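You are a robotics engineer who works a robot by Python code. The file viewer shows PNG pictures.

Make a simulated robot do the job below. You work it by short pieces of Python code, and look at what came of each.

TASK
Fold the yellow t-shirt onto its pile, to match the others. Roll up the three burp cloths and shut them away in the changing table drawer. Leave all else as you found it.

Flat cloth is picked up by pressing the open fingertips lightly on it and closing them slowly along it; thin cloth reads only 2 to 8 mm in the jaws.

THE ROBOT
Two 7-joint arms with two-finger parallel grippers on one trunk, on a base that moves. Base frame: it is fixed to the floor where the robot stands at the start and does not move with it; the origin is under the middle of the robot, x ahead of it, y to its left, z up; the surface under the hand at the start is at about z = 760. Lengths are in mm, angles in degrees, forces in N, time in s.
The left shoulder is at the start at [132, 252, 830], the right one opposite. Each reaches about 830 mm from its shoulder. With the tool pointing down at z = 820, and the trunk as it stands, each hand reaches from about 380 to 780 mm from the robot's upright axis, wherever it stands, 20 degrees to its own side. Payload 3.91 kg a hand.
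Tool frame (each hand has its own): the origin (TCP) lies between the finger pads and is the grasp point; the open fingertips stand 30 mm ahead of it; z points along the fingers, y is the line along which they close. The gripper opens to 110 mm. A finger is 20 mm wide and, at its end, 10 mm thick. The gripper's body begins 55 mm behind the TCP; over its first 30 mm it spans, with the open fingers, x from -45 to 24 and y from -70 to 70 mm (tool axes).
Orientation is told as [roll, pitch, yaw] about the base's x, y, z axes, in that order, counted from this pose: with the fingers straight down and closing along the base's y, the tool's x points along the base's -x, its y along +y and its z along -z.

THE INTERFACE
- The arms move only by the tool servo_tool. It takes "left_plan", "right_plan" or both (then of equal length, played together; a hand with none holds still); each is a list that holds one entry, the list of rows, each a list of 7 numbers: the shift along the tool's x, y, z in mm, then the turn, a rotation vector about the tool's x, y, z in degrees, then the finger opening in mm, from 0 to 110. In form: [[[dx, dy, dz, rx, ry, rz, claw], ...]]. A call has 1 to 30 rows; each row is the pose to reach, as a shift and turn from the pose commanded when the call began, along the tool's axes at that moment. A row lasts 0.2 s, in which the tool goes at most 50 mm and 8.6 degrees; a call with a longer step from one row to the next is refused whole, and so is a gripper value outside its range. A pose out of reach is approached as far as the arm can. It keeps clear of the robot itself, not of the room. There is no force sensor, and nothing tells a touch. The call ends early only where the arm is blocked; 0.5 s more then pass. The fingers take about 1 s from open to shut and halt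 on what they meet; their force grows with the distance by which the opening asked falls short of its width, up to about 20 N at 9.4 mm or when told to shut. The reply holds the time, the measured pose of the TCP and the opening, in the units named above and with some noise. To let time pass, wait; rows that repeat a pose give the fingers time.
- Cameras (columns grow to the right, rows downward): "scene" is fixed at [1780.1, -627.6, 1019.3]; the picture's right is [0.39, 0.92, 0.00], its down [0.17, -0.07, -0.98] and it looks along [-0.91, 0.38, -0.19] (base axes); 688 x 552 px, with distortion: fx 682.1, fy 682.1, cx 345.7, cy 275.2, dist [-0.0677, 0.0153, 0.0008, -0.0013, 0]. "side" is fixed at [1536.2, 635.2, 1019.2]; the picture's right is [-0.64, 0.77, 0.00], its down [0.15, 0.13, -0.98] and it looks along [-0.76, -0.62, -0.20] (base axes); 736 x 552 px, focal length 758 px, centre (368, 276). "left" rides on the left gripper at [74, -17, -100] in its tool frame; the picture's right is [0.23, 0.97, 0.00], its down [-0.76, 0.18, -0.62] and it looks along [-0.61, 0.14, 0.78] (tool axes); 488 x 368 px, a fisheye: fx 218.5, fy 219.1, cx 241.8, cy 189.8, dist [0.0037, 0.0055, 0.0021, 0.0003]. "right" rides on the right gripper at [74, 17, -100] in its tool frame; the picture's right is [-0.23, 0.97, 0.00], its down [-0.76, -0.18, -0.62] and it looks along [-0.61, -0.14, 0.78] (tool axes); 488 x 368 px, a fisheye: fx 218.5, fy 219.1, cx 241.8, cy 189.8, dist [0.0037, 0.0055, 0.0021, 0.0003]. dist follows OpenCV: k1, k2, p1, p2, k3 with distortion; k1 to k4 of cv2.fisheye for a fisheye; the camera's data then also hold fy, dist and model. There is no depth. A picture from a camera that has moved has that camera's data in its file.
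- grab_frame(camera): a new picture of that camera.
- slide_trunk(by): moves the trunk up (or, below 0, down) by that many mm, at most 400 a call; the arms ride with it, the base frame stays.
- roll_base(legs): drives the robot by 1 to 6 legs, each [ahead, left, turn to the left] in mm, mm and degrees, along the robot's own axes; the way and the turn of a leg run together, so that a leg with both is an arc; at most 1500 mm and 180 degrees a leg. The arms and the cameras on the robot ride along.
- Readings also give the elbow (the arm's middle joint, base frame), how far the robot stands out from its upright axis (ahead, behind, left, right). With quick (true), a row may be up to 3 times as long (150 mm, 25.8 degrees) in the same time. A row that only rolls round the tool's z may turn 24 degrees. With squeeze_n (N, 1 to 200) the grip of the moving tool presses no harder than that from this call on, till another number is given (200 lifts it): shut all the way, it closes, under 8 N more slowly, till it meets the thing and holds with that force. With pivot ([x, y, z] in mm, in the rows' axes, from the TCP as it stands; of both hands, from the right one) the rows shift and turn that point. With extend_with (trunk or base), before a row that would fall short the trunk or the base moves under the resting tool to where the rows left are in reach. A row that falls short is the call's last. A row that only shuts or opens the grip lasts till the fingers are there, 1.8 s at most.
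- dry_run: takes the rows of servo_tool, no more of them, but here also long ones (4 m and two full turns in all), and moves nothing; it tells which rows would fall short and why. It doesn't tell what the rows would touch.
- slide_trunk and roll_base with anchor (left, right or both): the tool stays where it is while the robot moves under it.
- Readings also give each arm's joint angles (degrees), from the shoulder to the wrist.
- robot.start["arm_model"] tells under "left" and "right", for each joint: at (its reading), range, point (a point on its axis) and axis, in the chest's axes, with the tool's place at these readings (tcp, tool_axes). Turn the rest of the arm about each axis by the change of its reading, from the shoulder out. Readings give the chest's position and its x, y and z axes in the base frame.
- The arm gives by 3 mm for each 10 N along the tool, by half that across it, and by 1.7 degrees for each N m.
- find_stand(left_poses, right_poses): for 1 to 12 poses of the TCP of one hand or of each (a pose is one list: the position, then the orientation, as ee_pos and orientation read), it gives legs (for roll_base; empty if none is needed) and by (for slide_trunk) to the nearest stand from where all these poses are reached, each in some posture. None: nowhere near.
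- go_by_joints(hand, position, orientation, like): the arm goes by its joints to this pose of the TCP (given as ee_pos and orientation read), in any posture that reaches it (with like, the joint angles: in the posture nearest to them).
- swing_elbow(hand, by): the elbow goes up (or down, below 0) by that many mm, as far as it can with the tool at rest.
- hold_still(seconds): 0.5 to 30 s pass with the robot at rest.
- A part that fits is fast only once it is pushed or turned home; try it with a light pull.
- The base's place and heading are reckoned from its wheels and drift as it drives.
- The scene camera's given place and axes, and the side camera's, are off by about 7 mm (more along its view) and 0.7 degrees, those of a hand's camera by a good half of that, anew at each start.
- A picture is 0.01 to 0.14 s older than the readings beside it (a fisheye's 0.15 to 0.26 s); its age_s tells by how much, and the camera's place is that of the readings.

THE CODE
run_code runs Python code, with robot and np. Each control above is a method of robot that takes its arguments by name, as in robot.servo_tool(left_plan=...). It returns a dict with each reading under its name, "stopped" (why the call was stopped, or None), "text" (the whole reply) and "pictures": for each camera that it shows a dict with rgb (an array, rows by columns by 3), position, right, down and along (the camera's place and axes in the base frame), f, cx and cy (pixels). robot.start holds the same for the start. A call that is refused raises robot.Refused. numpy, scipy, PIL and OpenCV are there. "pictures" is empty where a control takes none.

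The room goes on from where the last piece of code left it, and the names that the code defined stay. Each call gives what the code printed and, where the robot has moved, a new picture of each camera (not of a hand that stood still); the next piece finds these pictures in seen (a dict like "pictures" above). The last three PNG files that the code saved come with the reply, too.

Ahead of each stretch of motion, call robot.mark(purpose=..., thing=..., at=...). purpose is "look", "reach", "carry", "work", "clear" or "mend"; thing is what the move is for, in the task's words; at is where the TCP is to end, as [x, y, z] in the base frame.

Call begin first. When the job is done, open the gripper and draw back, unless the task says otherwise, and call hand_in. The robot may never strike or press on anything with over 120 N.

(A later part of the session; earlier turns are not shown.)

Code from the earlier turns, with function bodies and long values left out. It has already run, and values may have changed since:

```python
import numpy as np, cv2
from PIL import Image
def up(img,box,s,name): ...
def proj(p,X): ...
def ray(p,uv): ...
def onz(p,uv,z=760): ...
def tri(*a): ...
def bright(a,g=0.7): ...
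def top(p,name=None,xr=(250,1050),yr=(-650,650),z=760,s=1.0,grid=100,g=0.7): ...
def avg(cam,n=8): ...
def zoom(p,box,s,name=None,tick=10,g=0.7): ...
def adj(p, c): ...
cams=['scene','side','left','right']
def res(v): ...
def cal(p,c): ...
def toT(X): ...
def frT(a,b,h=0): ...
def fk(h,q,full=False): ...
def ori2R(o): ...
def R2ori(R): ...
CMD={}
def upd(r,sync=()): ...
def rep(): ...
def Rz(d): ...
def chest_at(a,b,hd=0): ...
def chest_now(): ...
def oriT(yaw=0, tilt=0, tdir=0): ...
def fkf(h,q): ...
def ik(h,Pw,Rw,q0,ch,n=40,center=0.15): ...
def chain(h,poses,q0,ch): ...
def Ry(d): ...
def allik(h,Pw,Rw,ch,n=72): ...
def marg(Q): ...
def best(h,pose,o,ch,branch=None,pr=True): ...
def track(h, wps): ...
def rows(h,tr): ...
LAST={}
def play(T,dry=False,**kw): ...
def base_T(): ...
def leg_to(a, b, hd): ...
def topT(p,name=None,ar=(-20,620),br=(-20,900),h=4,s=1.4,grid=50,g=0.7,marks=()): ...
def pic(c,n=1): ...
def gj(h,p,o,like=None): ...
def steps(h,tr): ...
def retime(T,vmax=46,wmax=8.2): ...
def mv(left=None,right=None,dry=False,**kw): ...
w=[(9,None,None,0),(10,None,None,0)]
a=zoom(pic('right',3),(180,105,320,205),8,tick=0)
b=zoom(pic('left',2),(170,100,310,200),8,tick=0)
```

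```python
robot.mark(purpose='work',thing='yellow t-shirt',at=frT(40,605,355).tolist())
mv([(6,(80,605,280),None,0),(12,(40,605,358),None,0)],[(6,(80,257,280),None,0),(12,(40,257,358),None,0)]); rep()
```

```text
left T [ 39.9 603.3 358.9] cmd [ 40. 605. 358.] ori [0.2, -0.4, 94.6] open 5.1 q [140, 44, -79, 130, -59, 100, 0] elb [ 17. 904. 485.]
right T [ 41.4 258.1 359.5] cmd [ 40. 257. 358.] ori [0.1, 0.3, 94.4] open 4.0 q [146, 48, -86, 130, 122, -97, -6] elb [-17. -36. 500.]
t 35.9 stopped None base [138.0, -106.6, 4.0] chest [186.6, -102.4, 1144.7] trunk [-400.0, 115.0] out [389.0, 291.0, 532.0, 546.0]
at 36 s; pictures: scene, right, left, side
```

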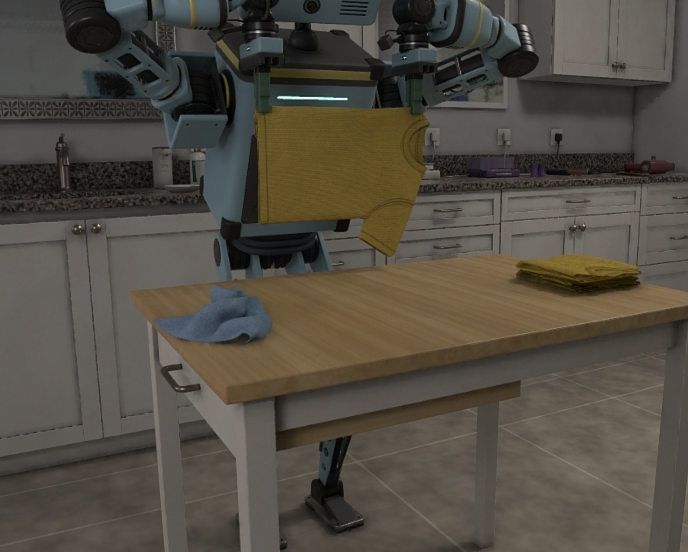

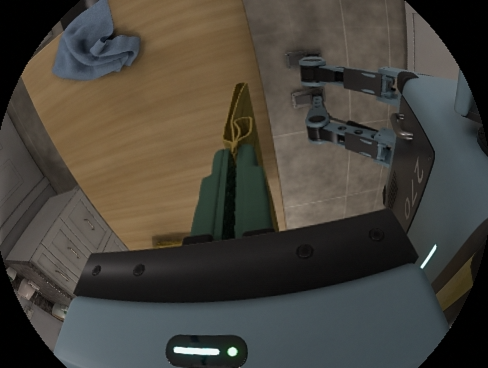

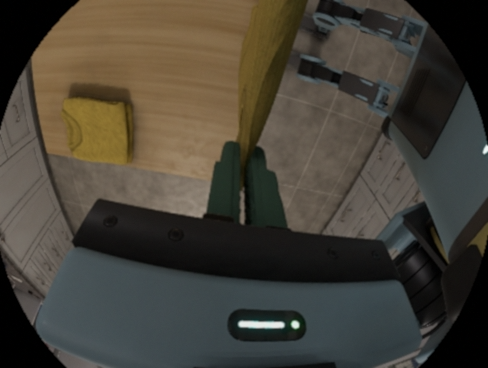

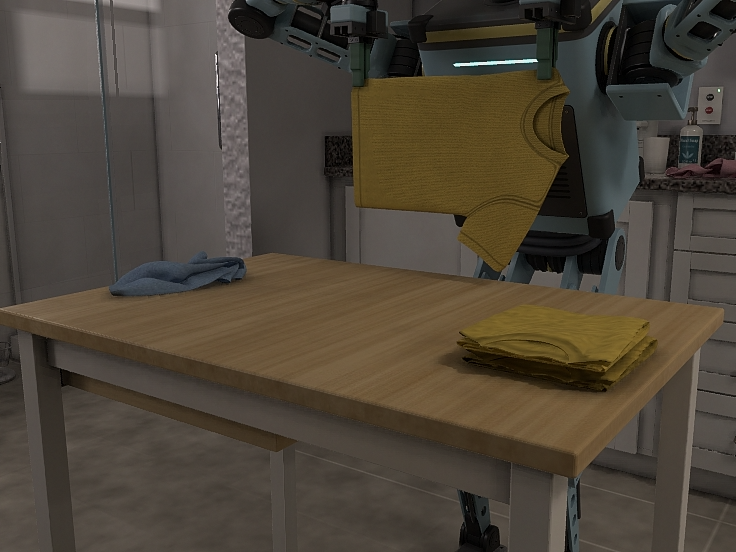

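```python
C={c:pic(c,2) for c in('scene','side')}
a=zoom(C['scene'],(240,90,440,270),5); b=zoom(C['side'],(340,55,590,285),4)
Image.fromarray(a).save('a.png'); Image.fromarray(b).save('b.png')
```

```text
at 37 s; pictures: a.png, b.png
```

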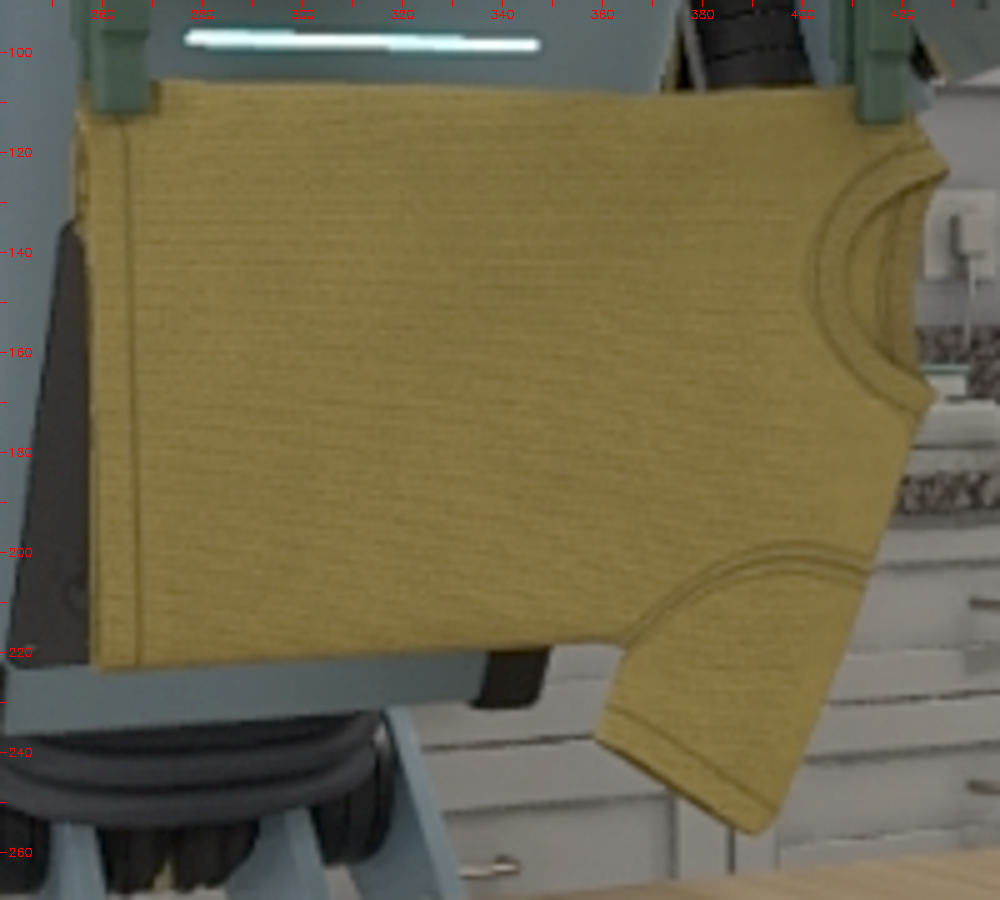

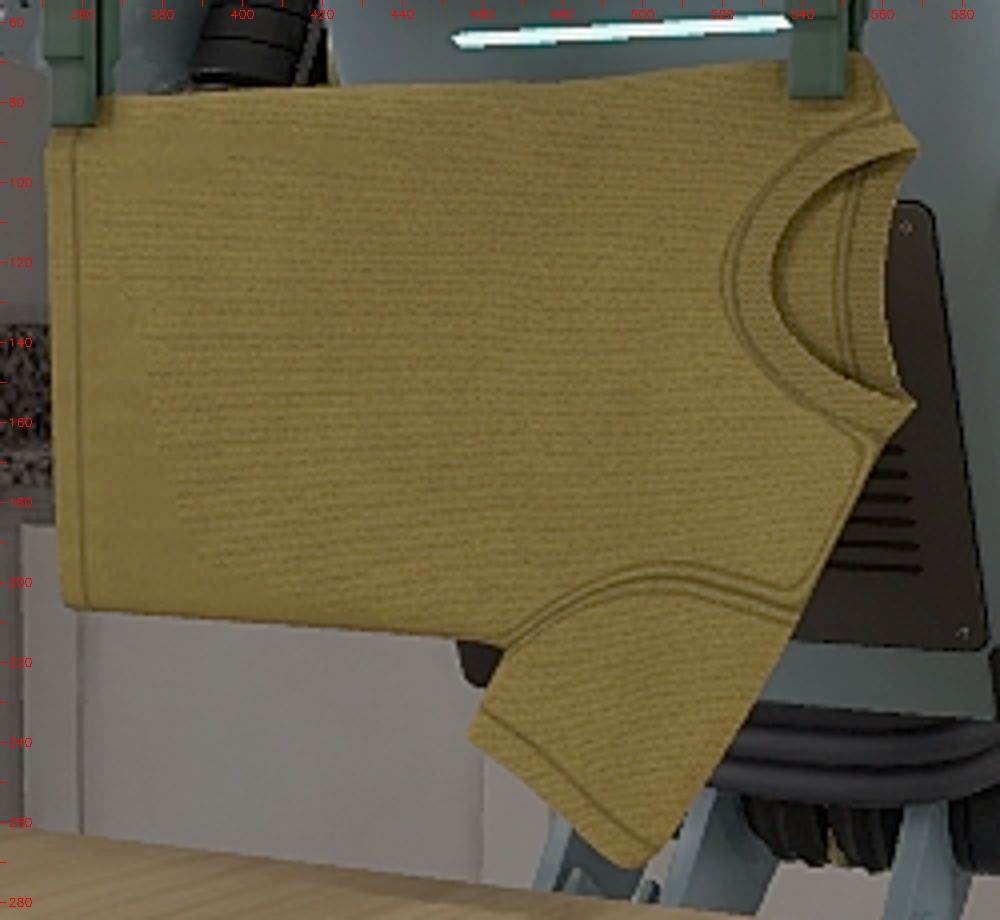

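```python
def zp(box,s,x,y): return (box[0]+x/s-0.5,box[1]+y/s-0.5)
for n,a,b in [('sleeve tip',(762,836),(635,871)),('hem low',(97,671),(63,606)),('pit',(622,645),(503,648)),('neck1',(950,172),(918,149)),('neck2',(936,397),(917,405)),('ridge at L',(855,88),(787,60)),('ridge at R',(160,81),(100,97)),('Ltip',(882,123),(817,98)),('Rtip',(122,114),(73,126))]:
    X,e=tri((C['scene'],zp((240,90),5,*a)),(C['side'],zp((340,55),4,*b))); print(n,toT(X),e)
ch=chest_now()
for p_,o in [((290,605,190),(90,)),((115,605,35),(90,35,0))]: best('left',p_,o,ch,('w+',))
for p_,o in [((290,257,190),(90,)),((115,257,35),(90,35,0))]: best('right',p_,o,ch,('w-',))
```

```text
sleeve tip [ 53.3 544.2  24.8] [0.2, 0.2]
hem low [ 41.3 247.6 114.2] [0.0, 0.0]
pit [ 48.1 478.9 111.1] [0.2, 0.2]
neck1 [ 45.  645.8 308.1] [0.1, 0.1]
neck2 [ 34.2 646.1 212.1] [1.6, 1.6]
ridge at L [ 48.9 594.3 342.4] [0.3, 0.3]
ridge at R [ 52.5 277.5 340. ] [0.5, 0.5]
Ltip [ 50.  607.2 327.9] [0.3, 0.3]
Rtip [ 51.3 262.  327.9] [0.1, 0.1]
l | (290, 605, 190) | (90,) | ('w+', 37, [130, 28, -110, 83, -77, 78, -38], [81, 825, 435])
l | (115, 605, 35) | (90, 35, 0) | ('w+', 8, [121, 29, -138, 134, -156, 74, 38], [81, 838, 378])
r | (290, 257, 190) | (90,) | ('w-', 36, [131, 29, -111, 83, 104, -78, -41], [70, 49, 439])
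r | (115, 257, 35) | (90, 35, 0) | ('w-', 10, [15, -7, -11, 134, -13, -88, -88], [-267, 240, 48])
at 37 s; pictures: none, as the robot has not moved
```

```python
robot.mark(purpose='work',thing='yellow t-shirt',at=frT(302,605,194).tolist())
path=[(4,110,336),(8,185,308),(13,250,246),(18,302,194)]
mv([(t,(a,605,h),None,0) for t,a,h in path],[(t,(a,257,h),None,0) for t,a,h in path]); rep()
```

```text
left T [301.1 604.2 194.6] cmd [302. 605. 194.] ori [0.3, -0.3, 94.4] open 5.1 q [118, 28, -91, 79, -89, 90, -39] elb [ 86. 824. 386.]
right T [302.6 257.5 193.5] cmd [302. 257. 194.] ori [0.1, 0.3, 94.4] open 4.0 q [122, 29, -98, 78, 96, -86, -42] elb [ 75.  53. 402.]
t 41.1 stopped None base [138.0, -106.6, 4.0] chest [185.1, -102.4, 1146.4] trunk [-400.0, 115.0] out [649.0, 291.0, 453.0, 462.0]
at 41 s; pictures: scene, right, left, side
```

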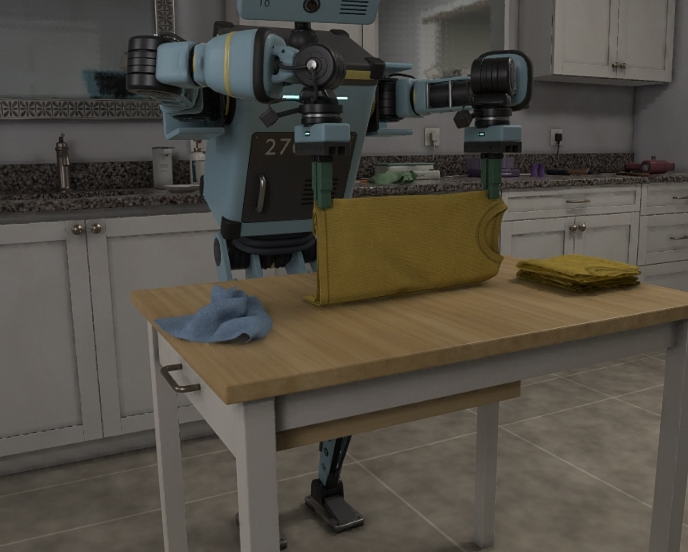

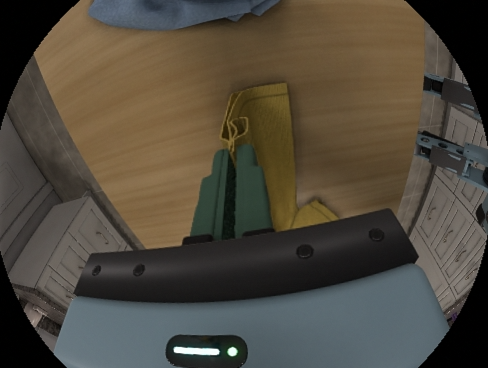

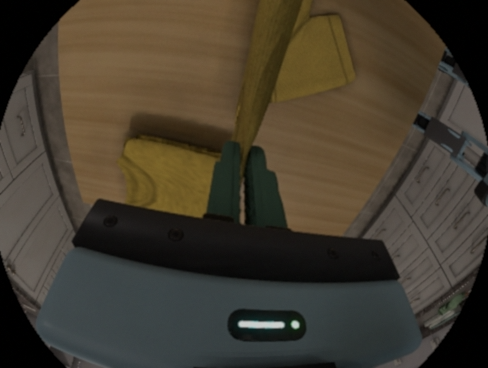

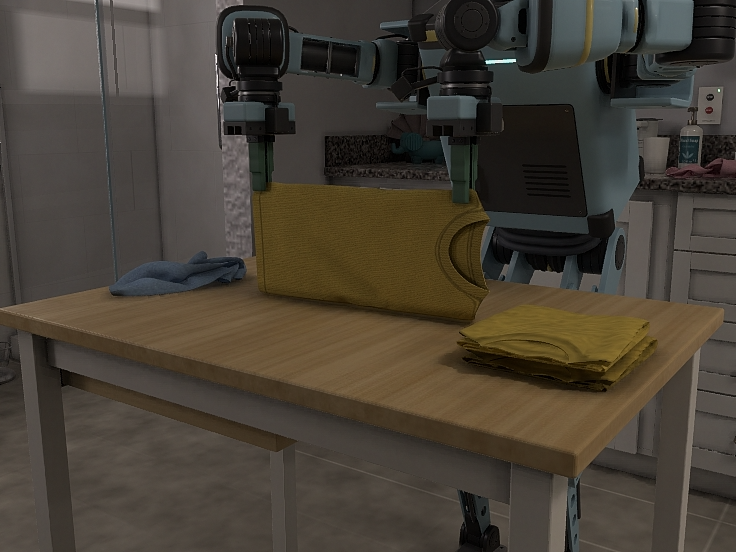

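```python
C={c:pic(c,2) for c in('left','right')}
a=topT(C['left'],ar=(80,400),br=(200,700),s=2.4,h=3); b=topT(C['right'],ar=(80,400),br=(200,700),s=2.4,h=3)
Image.fromarray(np.vstack([a,b])).save('a.png')
```

```text
at 42 s; pictures: a.png
```

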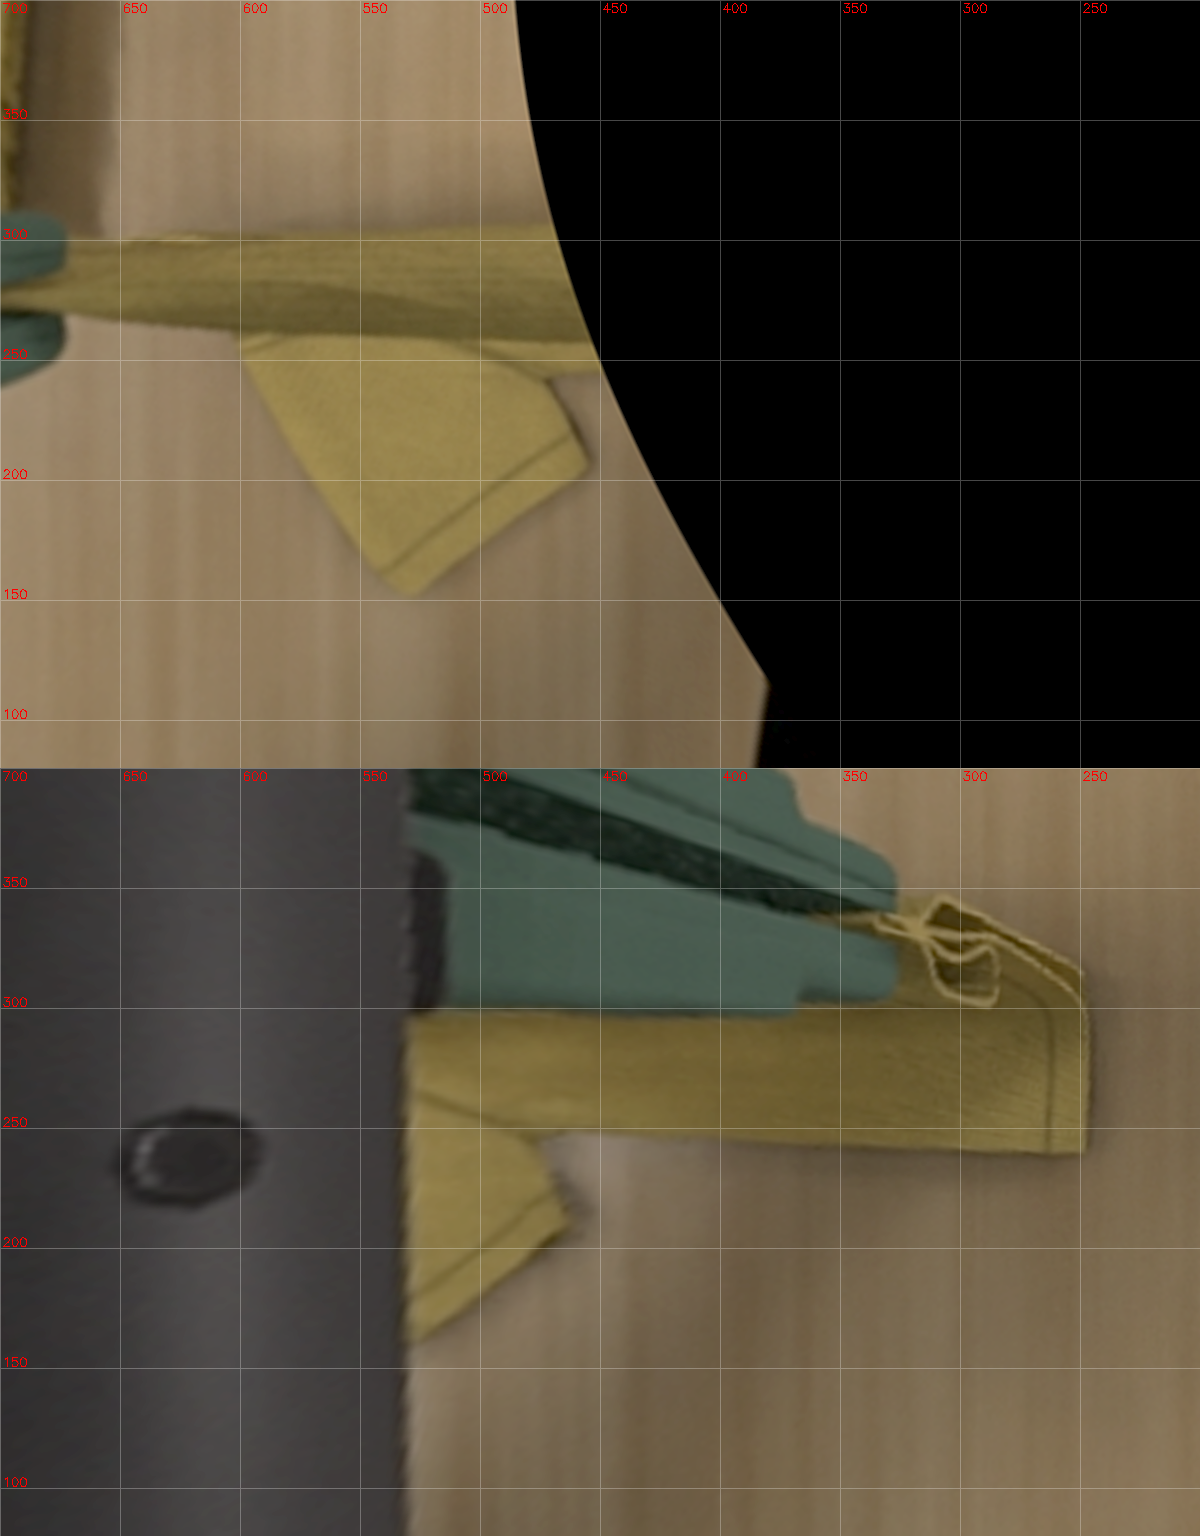

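```python
def tipw(t,tip,yaw,tilt=0,tdir=0,g=None):
    R=oriT(yaw,tilt,tdir); p=toT(frT(*tip)-30*R[:,2]); return (t,tuple(p),R,g)
path=[(3,279,155,0),(9,219,94,8),(14,170,44,20)]
Lw=[tipw(t,(a,605,h),90,ti,0,0) for t,a,h,ti in path]; Rw=[tipw(t,(a-2,257,h),90,ti,0,0) for t,a,h,ti in path]
Le=Lw+[tipw(18,(143,605,14),90,30,0,0)]; Re=Rw+[tipw(18,(140,257,14),90,30,0,0)]
r=mv(Le,Re,dry=True)
if 'every row' in r['text']:
    robot.mark(purpose='work',thing='yellow t-shirt',at=frT(*Le[-1][1]).tolist())
    mv(Le,Re); rep()
```

```text
left rows 18 max step 16.5 mm 2.9 deg
right rows 18 max step 16.4 mm 2.9 deg
every row is in reach
left T [127.2 606.5  40.4] cmd [128. 605.  40.] ori [-29.5, 0.0, 94.6] open 5.0 q [101, 44, -109, 131, -150, 80, 11] elb [ 29. 901. 294.]
right T [125.3 258.2  41.5] cmd [125. 257.  40.] ori [-29.7, 0.0, 94.4] open 4.0 q [106, 46, -115, 132, 30, -75, 12] elb [ 15. -30. 314.]
t 45.7 stopped None base [138.0, -106.6, 4.0] chest [186.4, -102.3, 1145.4] trunk [-400.0, 115.0] out [441.0, 291.0, 533.0, 544.0]
at 46 s; pictures: scene, right, left, side
```

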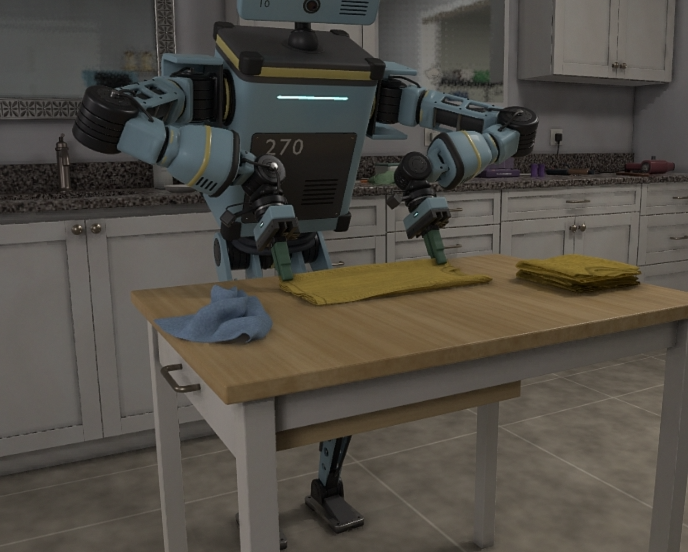

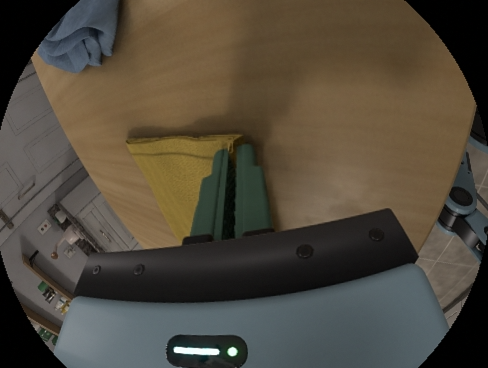

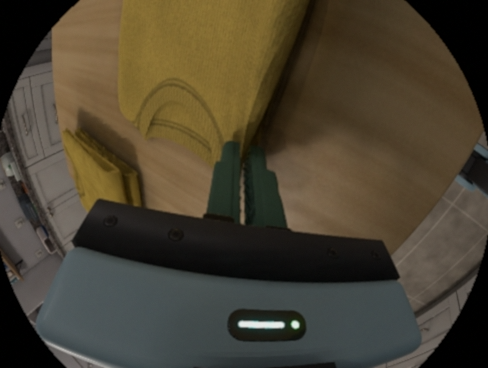

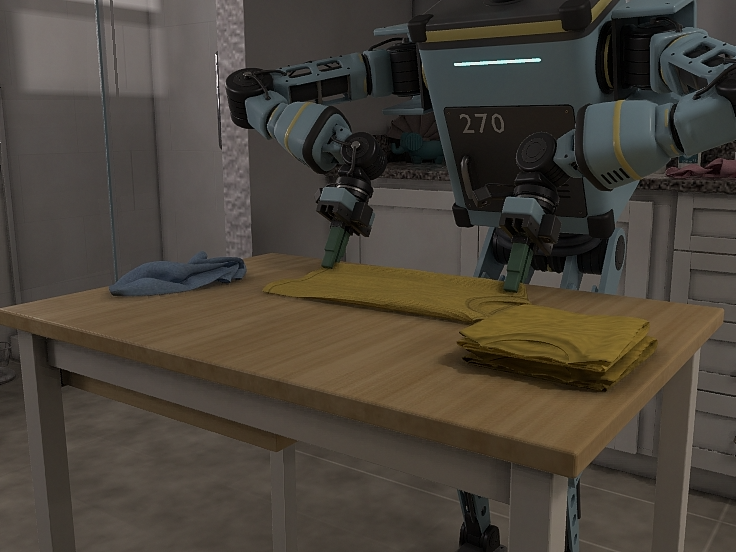

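```python
C={c:pic(c,2) for c in cams}
a=zoom(C['right'],(110,110,290,190),7,tick=0); b=zoom(C['scene'],(265,250,505,320),5,tick=0); c=zoom(C['side'],(250,250,550,335),4,tick=0)
def vs(*ims):
    w=max(i.shape[1] for i in ims); return np.vstack([np.pad(i,((0,0),(0,w-i.shape[1]),(0,0))) for i in ims])
def hs(*ims):
    w=max(i.shape[0] for i in ims); return np.hstack([np.pad(i,((0,w-i.shape[0]),(0,0),(0,0))) for i in ims])
def sv(im,n): Image.fromarray(im).save(n)
sv(vs(a,b,c),'a.png')
sv(vs(topT(C['left'],ar=(80,350),br=(200,700),s=2,h=8),topT(C['right'],ar=(80,350),br=(200,700),s=2,h=8)),'b.png')
```

```text
at 46 s; pictures: a.png, b.png
```

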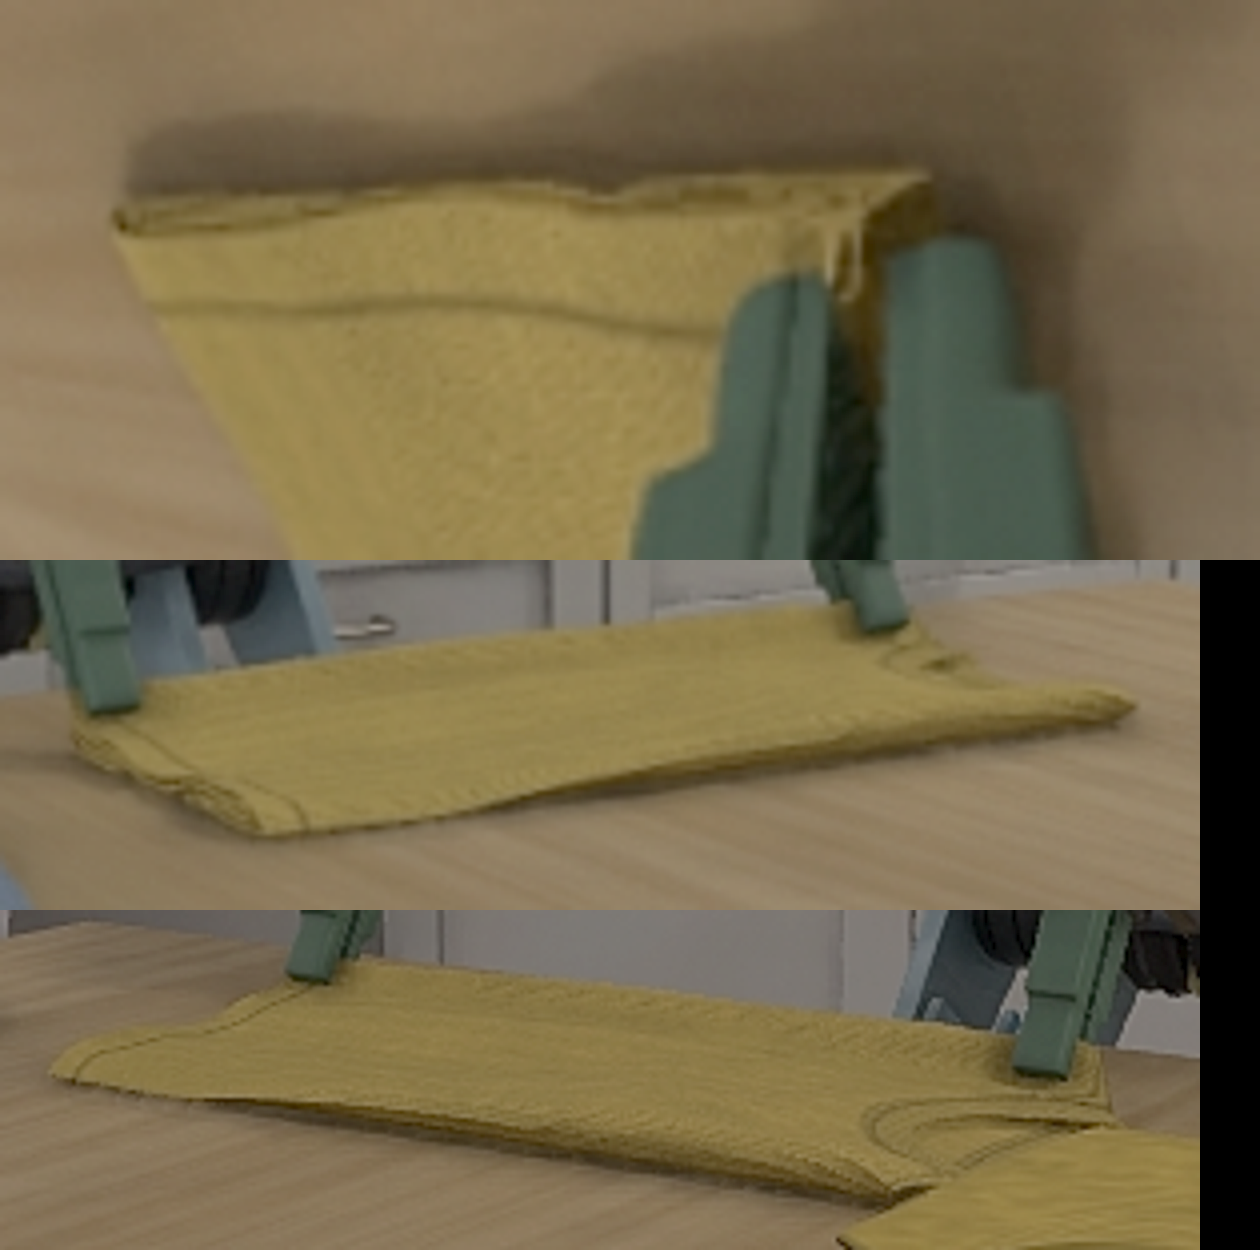

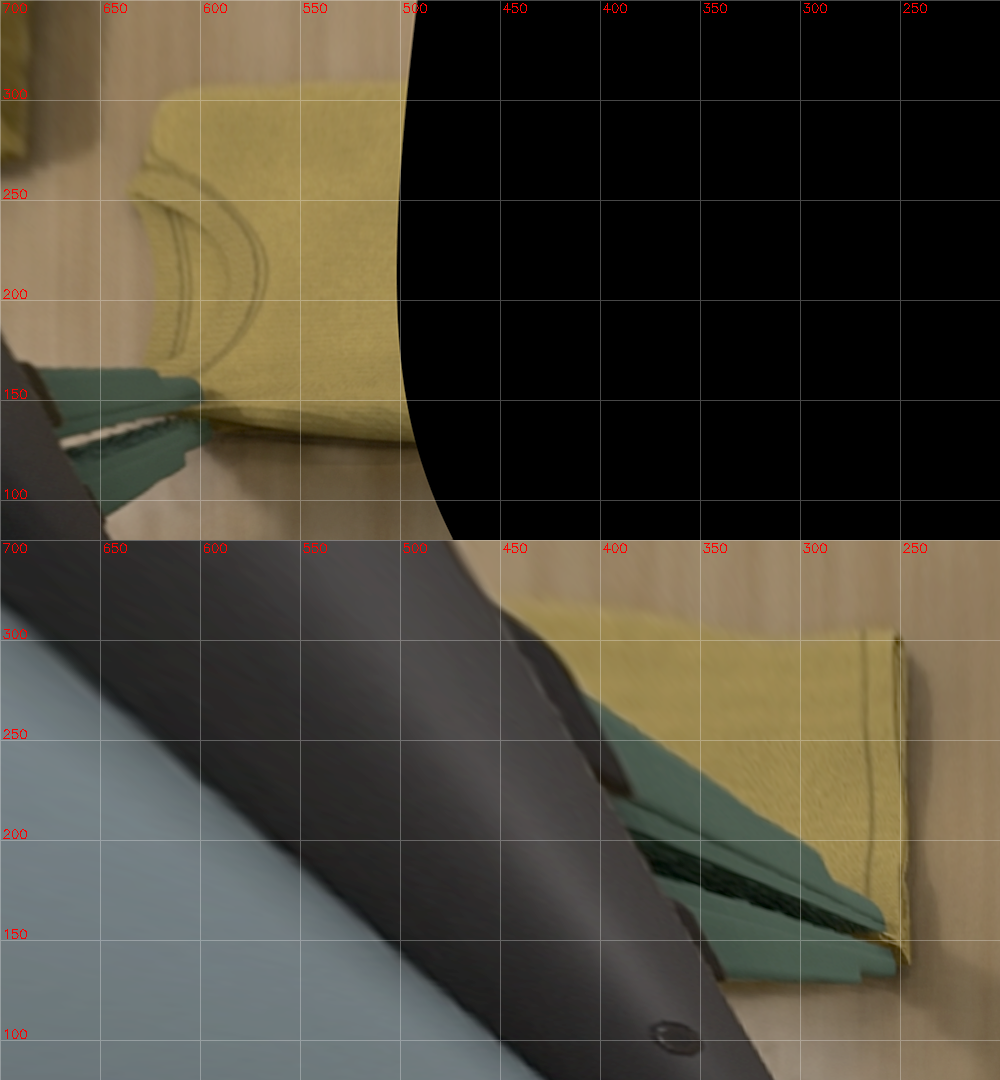

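```python
ch=chest_now()
for p_,o in [((285,444,30),(180,)),((285,444,280),(180,)),((215,514,280),(270,))]: best('left',p_,o,ch,('w+','w-'))
for p_,o in [((146,444,30),(0,)),((146,444,280),(0,)),((215,374,280),(90,))]: best('right',p_,o,ch,('w-',))
for B in ((-240,765,0),(-230,700,0),(-240,820,0)):
  ch=chest_at(*B); print(B)
  for p_,o in [((455,838,245),(270,30,0)),((360,838,150),(270,30,0)),((273,838,80),(270,30,0))]: best('left',p_,o,ch,('w+',))
  for p_,o in [((455,699,245),(90,30,0)),((273,699,80),(90,30,0))]: best('right',p_,o,ch,('w-',))
```

```text
l | (285, 444, 30) | (180,) | ('w+', 27, [101, 4, -92, 59, -103, 79, 58], [100, 682, 283]) | ('w-', 27, [101, 4, -92, 59, 77, -79, -122], [100, 682, 283])
l | (285, 444, 280) | (180,) | ('w+', 27, [136, 4, -105, 65, -67, 86, 58], [98, 689, 478]) | ('w-', 27, [136, 4, -105, 65, 113, -86, -122], [98, 689, 478])
l | (215, 514, 280) | (270,) | ('w+', 19, [151, 18, -120, 94, -57, 73, 153], [58, 768, 546]) | ('w-', 30, [140, 22, -106, 94, 112, -83, -22], [76, 788, 498])
r | (146, 444, 30) | (0,) | ('w-', 35, [101, 12, -99, 95, 73, -80, 85], [91, 147, 282])
r | (146, 444, 280) | (0,) | ('w-', 31, [138, 13, -98, 100, 110, -84, 83], [83, 143, 493])
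r | (215, 374, 280) | (90,) | ('w-', 31, [139, 20, -104, 92, 111, -84, -22], [73, 101, 494])
(-240, 765, 0)
l | (455, 838, 245) | (270, 30, 0) | ('w+', 31, [111, 12, -73, 67, -125, 84, 141], [154, 1060, 351])
l | (360, 838, 150) | (270, 30, 0) | ('w+', 20, [88, 18, -62, 94, -144, 94, 149], [115, 1094, 232])
l | (273, 838, 80) | (270, 30, 0) | ('w+', 14, [131, 14, -131, 110, -125, 57, -158], [147, 1076, 439])
r | (455, 699, 245) | (90, 30, 0) | ('w-', 36, [121, 13, -91, 66, 69, -74, -33], [154, 469, 401])
r | (273, 699, 80) | (90, 30, 0) | ('w-', 35, [112, 23, -108, 109, 48, -74, 8], [140, 409, 343])
(-230, 700, 0)
l | (455, 838, 245) | (270, 30, 0) | ('w+', 32, [110, 23, -73, 77, -123, 83, 140], [150, 1056, 349])
l | (360, 838, 150) | (270, 30, 0) | ('w+', 22, [89, 30, -64, 102, -139, 91, 150], [106, 1093, 245])
l | (273, 838, 80) | (270, 30, 0) | ('w+', 14, [75, 34, -65, 117, -150, 92, 158], [57, 1117, 191])
r | (455, 699, 245) | (90, 30, 0) | ('w-', 26, [120, 3, -89, 60, 66, -76, -31], [167, 459, 395])
r | (273, 699, 80) | (90, 30, 0) | ('w-', 35, [111, 12, -107, 103, 49, -78, 10], [162, 404, 334])
(-240, 820, 0)
l | (455, 838, 245) | (270, 30, 0) | ('w+', 27, [114, 4, -77, 59, -124, 81, 144], [158, 1066, 365])
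l | (360, 838, 150) | (270, 30, 0) | ('w+', 18, [90, 10, -65, 88, -146, 94, 152], [126, 1103, 238])
l | (273, 838, 80) | (270, 30, 0) | ('w+', 16, [132, 4, -131, 103, -119, 55, -155], [150, 1069, 447])
r | (455, 699, 245) | (90, 30, 0) | ('w-', 43, [125, 20, -97, 72, 74, -70, -34], [144, 479, 417])
r | (273, 699, 80) | (90, 30, 0) | ('w-', 30, [117, 31, -115, 114, 48, -68, 8], [124, 421, 367])
at 46 s; pictures: none, as the robot has not moved
```

```python
robot.mark(purpose='clear',thing='yellow t-shirt',at=frT(104,605,80).tolist())
mv([(2,(125,605,41),None,22),(6,(104,605,78),None,24)],[(2,(122,257,41),None,22),(6,(101,257,78),None,24)])
robot.mark(purpose='reach',thing='yellow t-shirt',at=frT(285,444,30).tolist())
Lw=[(6,(180,560,125),(130,12,0),40),(14,(284,450,112),(180,),48)]; Rw=[(6,(120,330,120),(50,12,0),40),(14,(145,440,112),(0,),48)]
mv(Lw,Rw); rep()
```

```text
left T [282.8 449.3 112.5] cmd [284. 450. 112.] ori [-0.1, -0.3, -175.2] open 48.0 q [103, 7, -81, 67, -105, 92, 60] elb [106. 702. 302.]
right T [146.7 440.7 112.5] cmd [145. 440. 112.] ori [-0.3, 0.3, 4.3] open 47.8 q [103, 14, -87, 101, 77, -92, 86] elb [ 96. 137. 300.]
t 51.0 stopped None base [138.0, -106.6, 4.0] chest [186.0, -102.5, 1143.7] trunk [-400.0, 115.0] out [672.0, 291.0, 332.0, 356.0]
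at 51 s; pictures: scene, right, left, side
```

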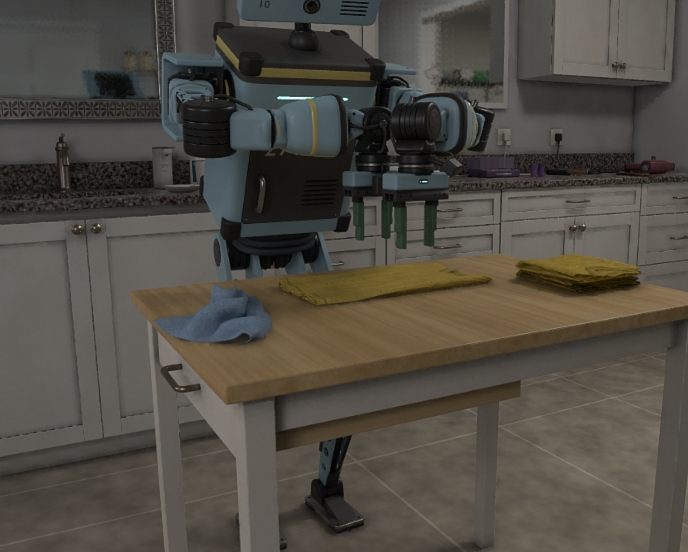

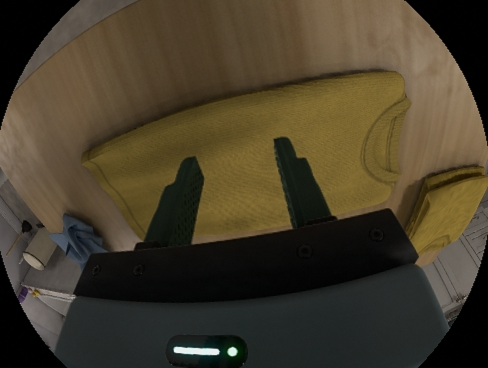

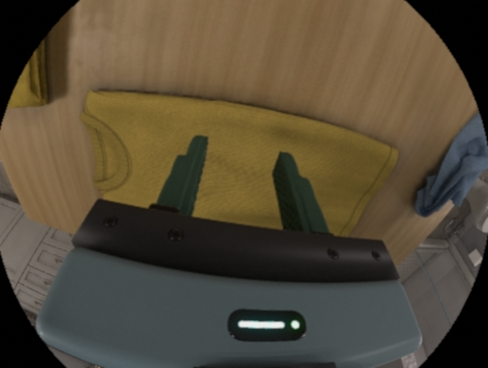

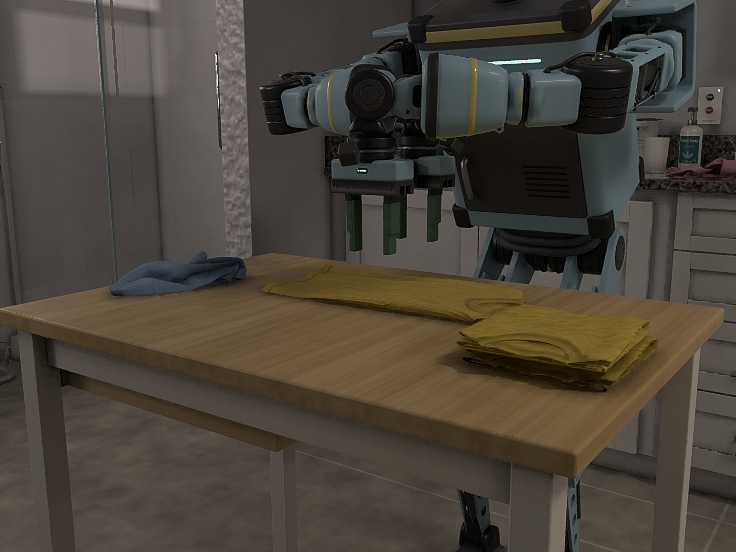

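```python
C={c:pic(c,2) for c in('left','right')}
sv(vs(topT(C['left'],ar=(80,350),br=(200,700),s=2.4,h=9),topT(C['right'],ar=(80,350),br=(200,700),s=2.4,h=9)),'b.png')
```

```text
at 51 s; pictures: b.png
```

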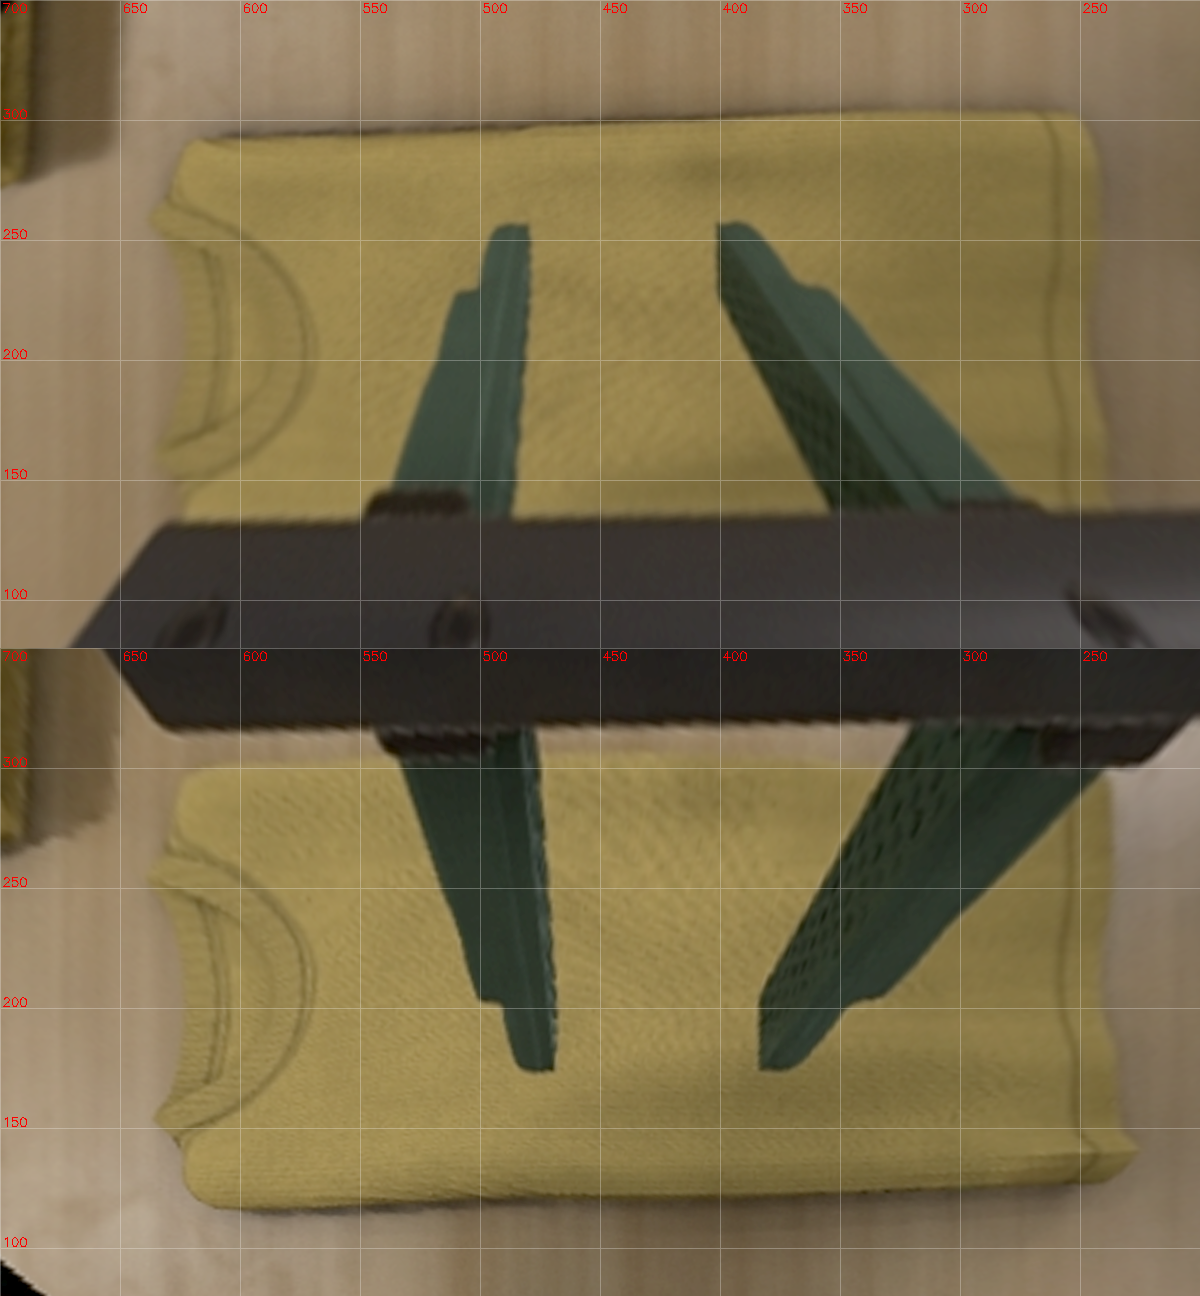

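```python
robot.mark(purpose='reach',thing='yellow t-shirt',at=frT(279,442,33).tolist())
mv([(5,(279,442,56),(181,),52),(9,(279,442,33),None,52)],[(5,(140,438.5,56),(1,),52),(9,(140,438.5,33),None,52)]); rep()
```

```text
left T [278.9 441.8  34.8] cmd [279. 442.  33.] ori [0.0, -0.1, -174.1] open 52.3 q [97, 4, -84, 61, -109, 84, 59] elb [ 96. 686. 268.]
right T [141.4 437.9  35. ] cmd [140.  438.5  33. ] ori [0.1, -0.1, 5.3] open 52.5 q [96, 14, -92, 97, 69, -85, 83] elb [ 81. 139. 261.]
t 53.2 stopped None base [138.0, -106.6, 4.0] chest [186.4, -102.1, 1146.3] trunk [-400.0, 115.0] out [667.0, 291.0, 316.0, 357.0]
at 53 s; pictures: scene, right, left, side
```

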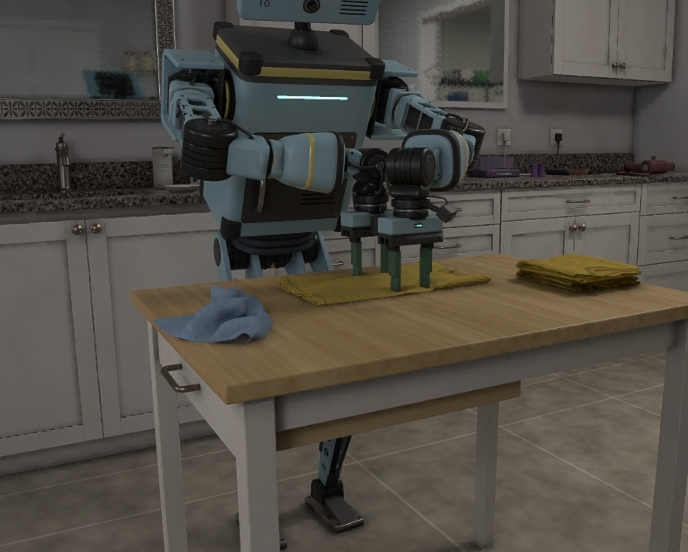

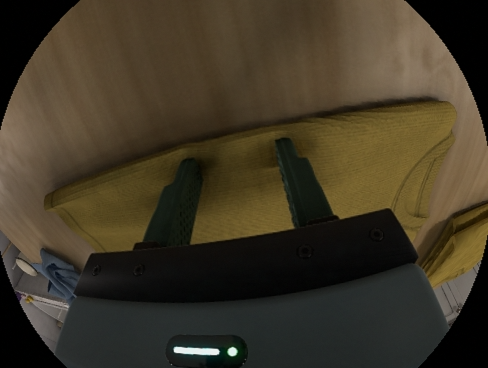

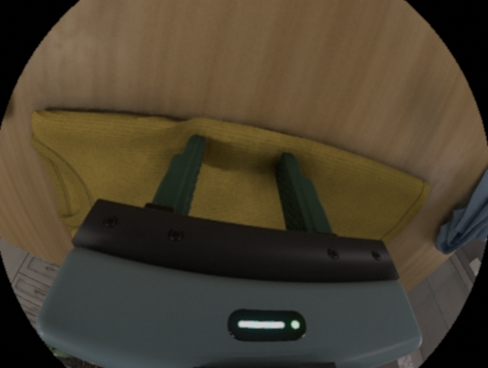

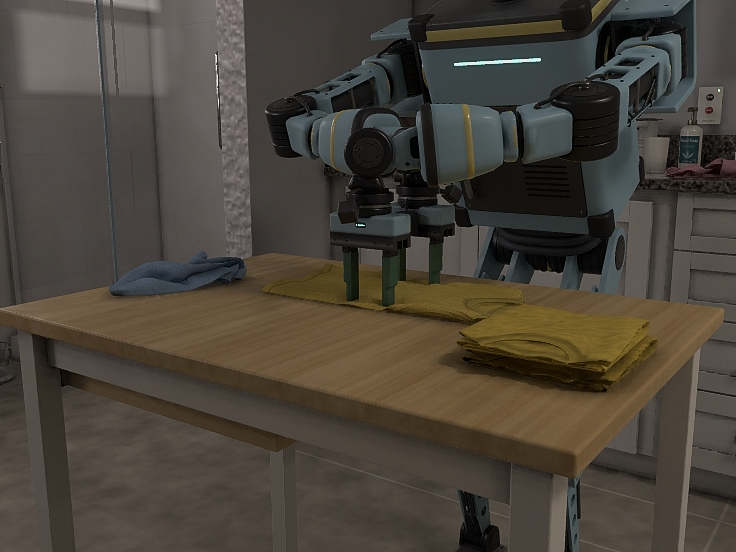

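```python
def close(hands,n=8,dz=-0.8,g=0,**kw):
    T={}
    for h in hands:
        p,R,g0=CMD[h]; T[h]=[(p+np.array([0,0,dz*(i+1)/n]),R,g0+(g-g0)*(i+1)/n) for i in range(n)]
    return play(T,**kw)
close(('left','right')); rep()
```

```text
left T [278.7 441.6  34.7] cmd [279.  442.   32.2] ori [-0.1, 0.0, -174.4] open 8.7 q [97, 4, -84, 61, -109, 84, 59] elb [ 93. 687. 268.]
right T [140.5 440.1  35.7] cmd [140.  438.5  32.2] ori [0.1, -0.2, 5.4] open 8.6 q [96, 14, -92, 97, 69, -85, 83] elb [ 82. 140. 261.]
t 61.1 stopped None base [138.0, -106.6, 4.0] chest [186.2, -102.0, 1146.2] trunk [-400.0, 115.0] out [666.0, 291.0, 316.0, 356.0]
at 61 s; pictures: scene, right, left, side
```

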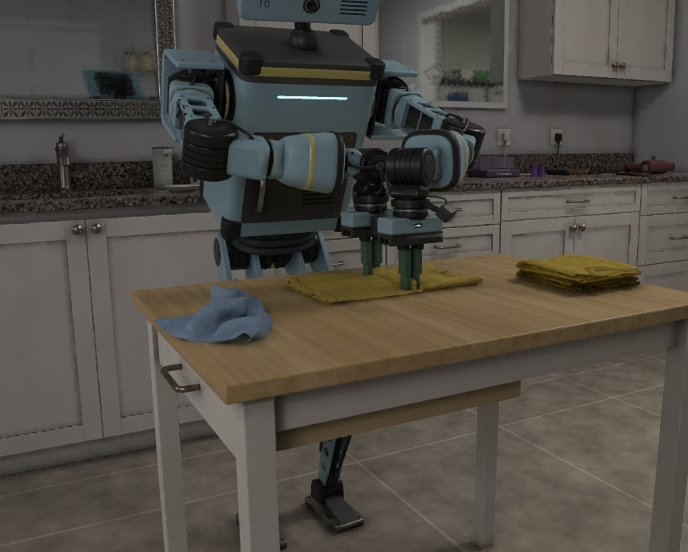

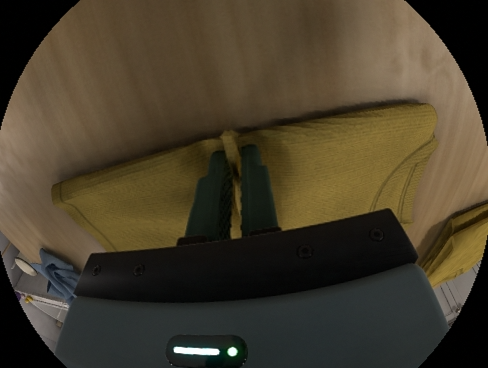

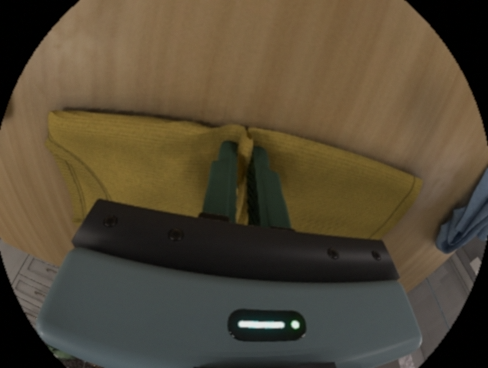

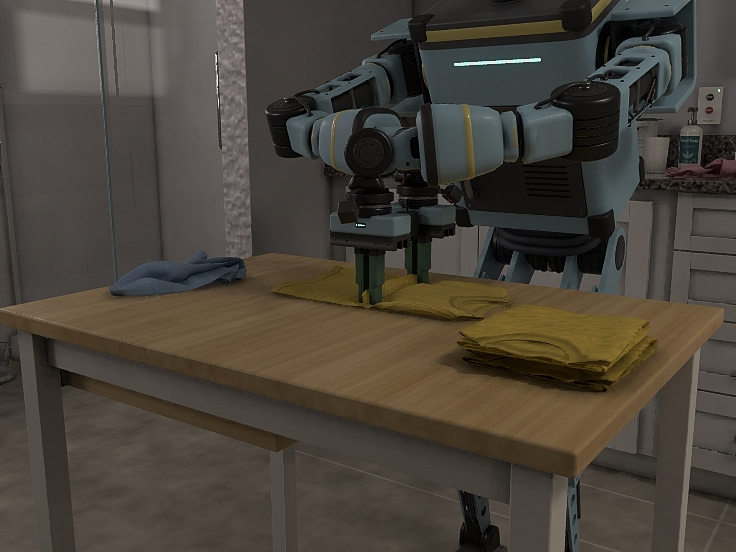

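```python
def nat(h,pose,o,ch,br,q3=-95):
    Q,E=allik(h,frT(*pose),oriT(*o) if not isinstance(o,np.ndarray) else o,ch,180)
    if len(Q)==0: return 'far'
    sel=((Q[:,5]>0) if br=='+' else (Q[:,5]<0))&(np.abs(Q[:,1])<90); Q=Q[sel]; i=np.abs(Q[:,2]-q3).argmin()
    return Q[i].round().astype(int).tolist(),int(marg(Q)[i])
for B in ((-235,700,15),(-235,660,20),(-225,620,25)):
  ch=chest_at(*B); print(B)
  for p_,o in [((455,838,245),(270,20,0)),((277,838,80),(270,25,0))]: print('  l',nat('left',p_,o,ch,'+'))
  for p_,o in [((455,699,245),(90,20,0)),((277,699,80),(90,25,0))]: print('  r',nat('right',p_,o,ch,'-'))
robot.mark(purpose='carry',thing='yellow t-shirt',at=frT(277,838,80).tolist())
mv([(3,(279,442,62),None,0),(13,(279.5,442,235),None,0)],[(3,(140,439,62),None,0),(13,(139.5,439,235),None,0)]); rep()
```

```text
(-235, 700, 15)
  l ([122, -18, -95, 16, -89, 74, 110], 4)
  l ([103, 17, -95, 97, -128, 74, 162], 10)
  r ([125, 25, -96, 73, 80, -81, -26], 33)
  r ([101, 33, -94, 114, 48, -87, 9], 27)
(-235, 660, 20)
  l far
  l ([103, 16, -94, 94, -126, 71, 155], 17)
  r ([125, 28, -95, 75, 79, -83, -22], 32)
  r ([101, 33, -94, 113, 48, -89, 13], 25)
(-225, 620, 25)
  l far
  l ([103, 15, -94, 92, -125, 69, 148], 23)
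  r ([125, 31, -94, 79, 77, -85, -16], 29)
  r ([102, 32, -96, 114, 50, -91, 20], 24)
left T [279.6 441.8 235.7] cmd [279.5 442.  235. ] ori [-0.2, 0.0, -174.4] open 8.7 q [114, 6, -75, 69, -98, 102, 63] elb [109. 694. 363.]
right T [141.4 439.5 234.6] cmd [139.5 439.  235. ] ori [-0.3, 0.3, 5.5] open 8.5 q [116, 14, -81, 102, 92, -99, 88] elb [104. 135. 379.]
t 64.1 stopped None base [138.0, -106.6, 4.0] chest [186.9, -101.9, 1146.2] trunk [-400.0, 115.0] out [667.0, 291.0, 330.0, 358.0]
at 64 s; pictures: scene, right, left, side
```

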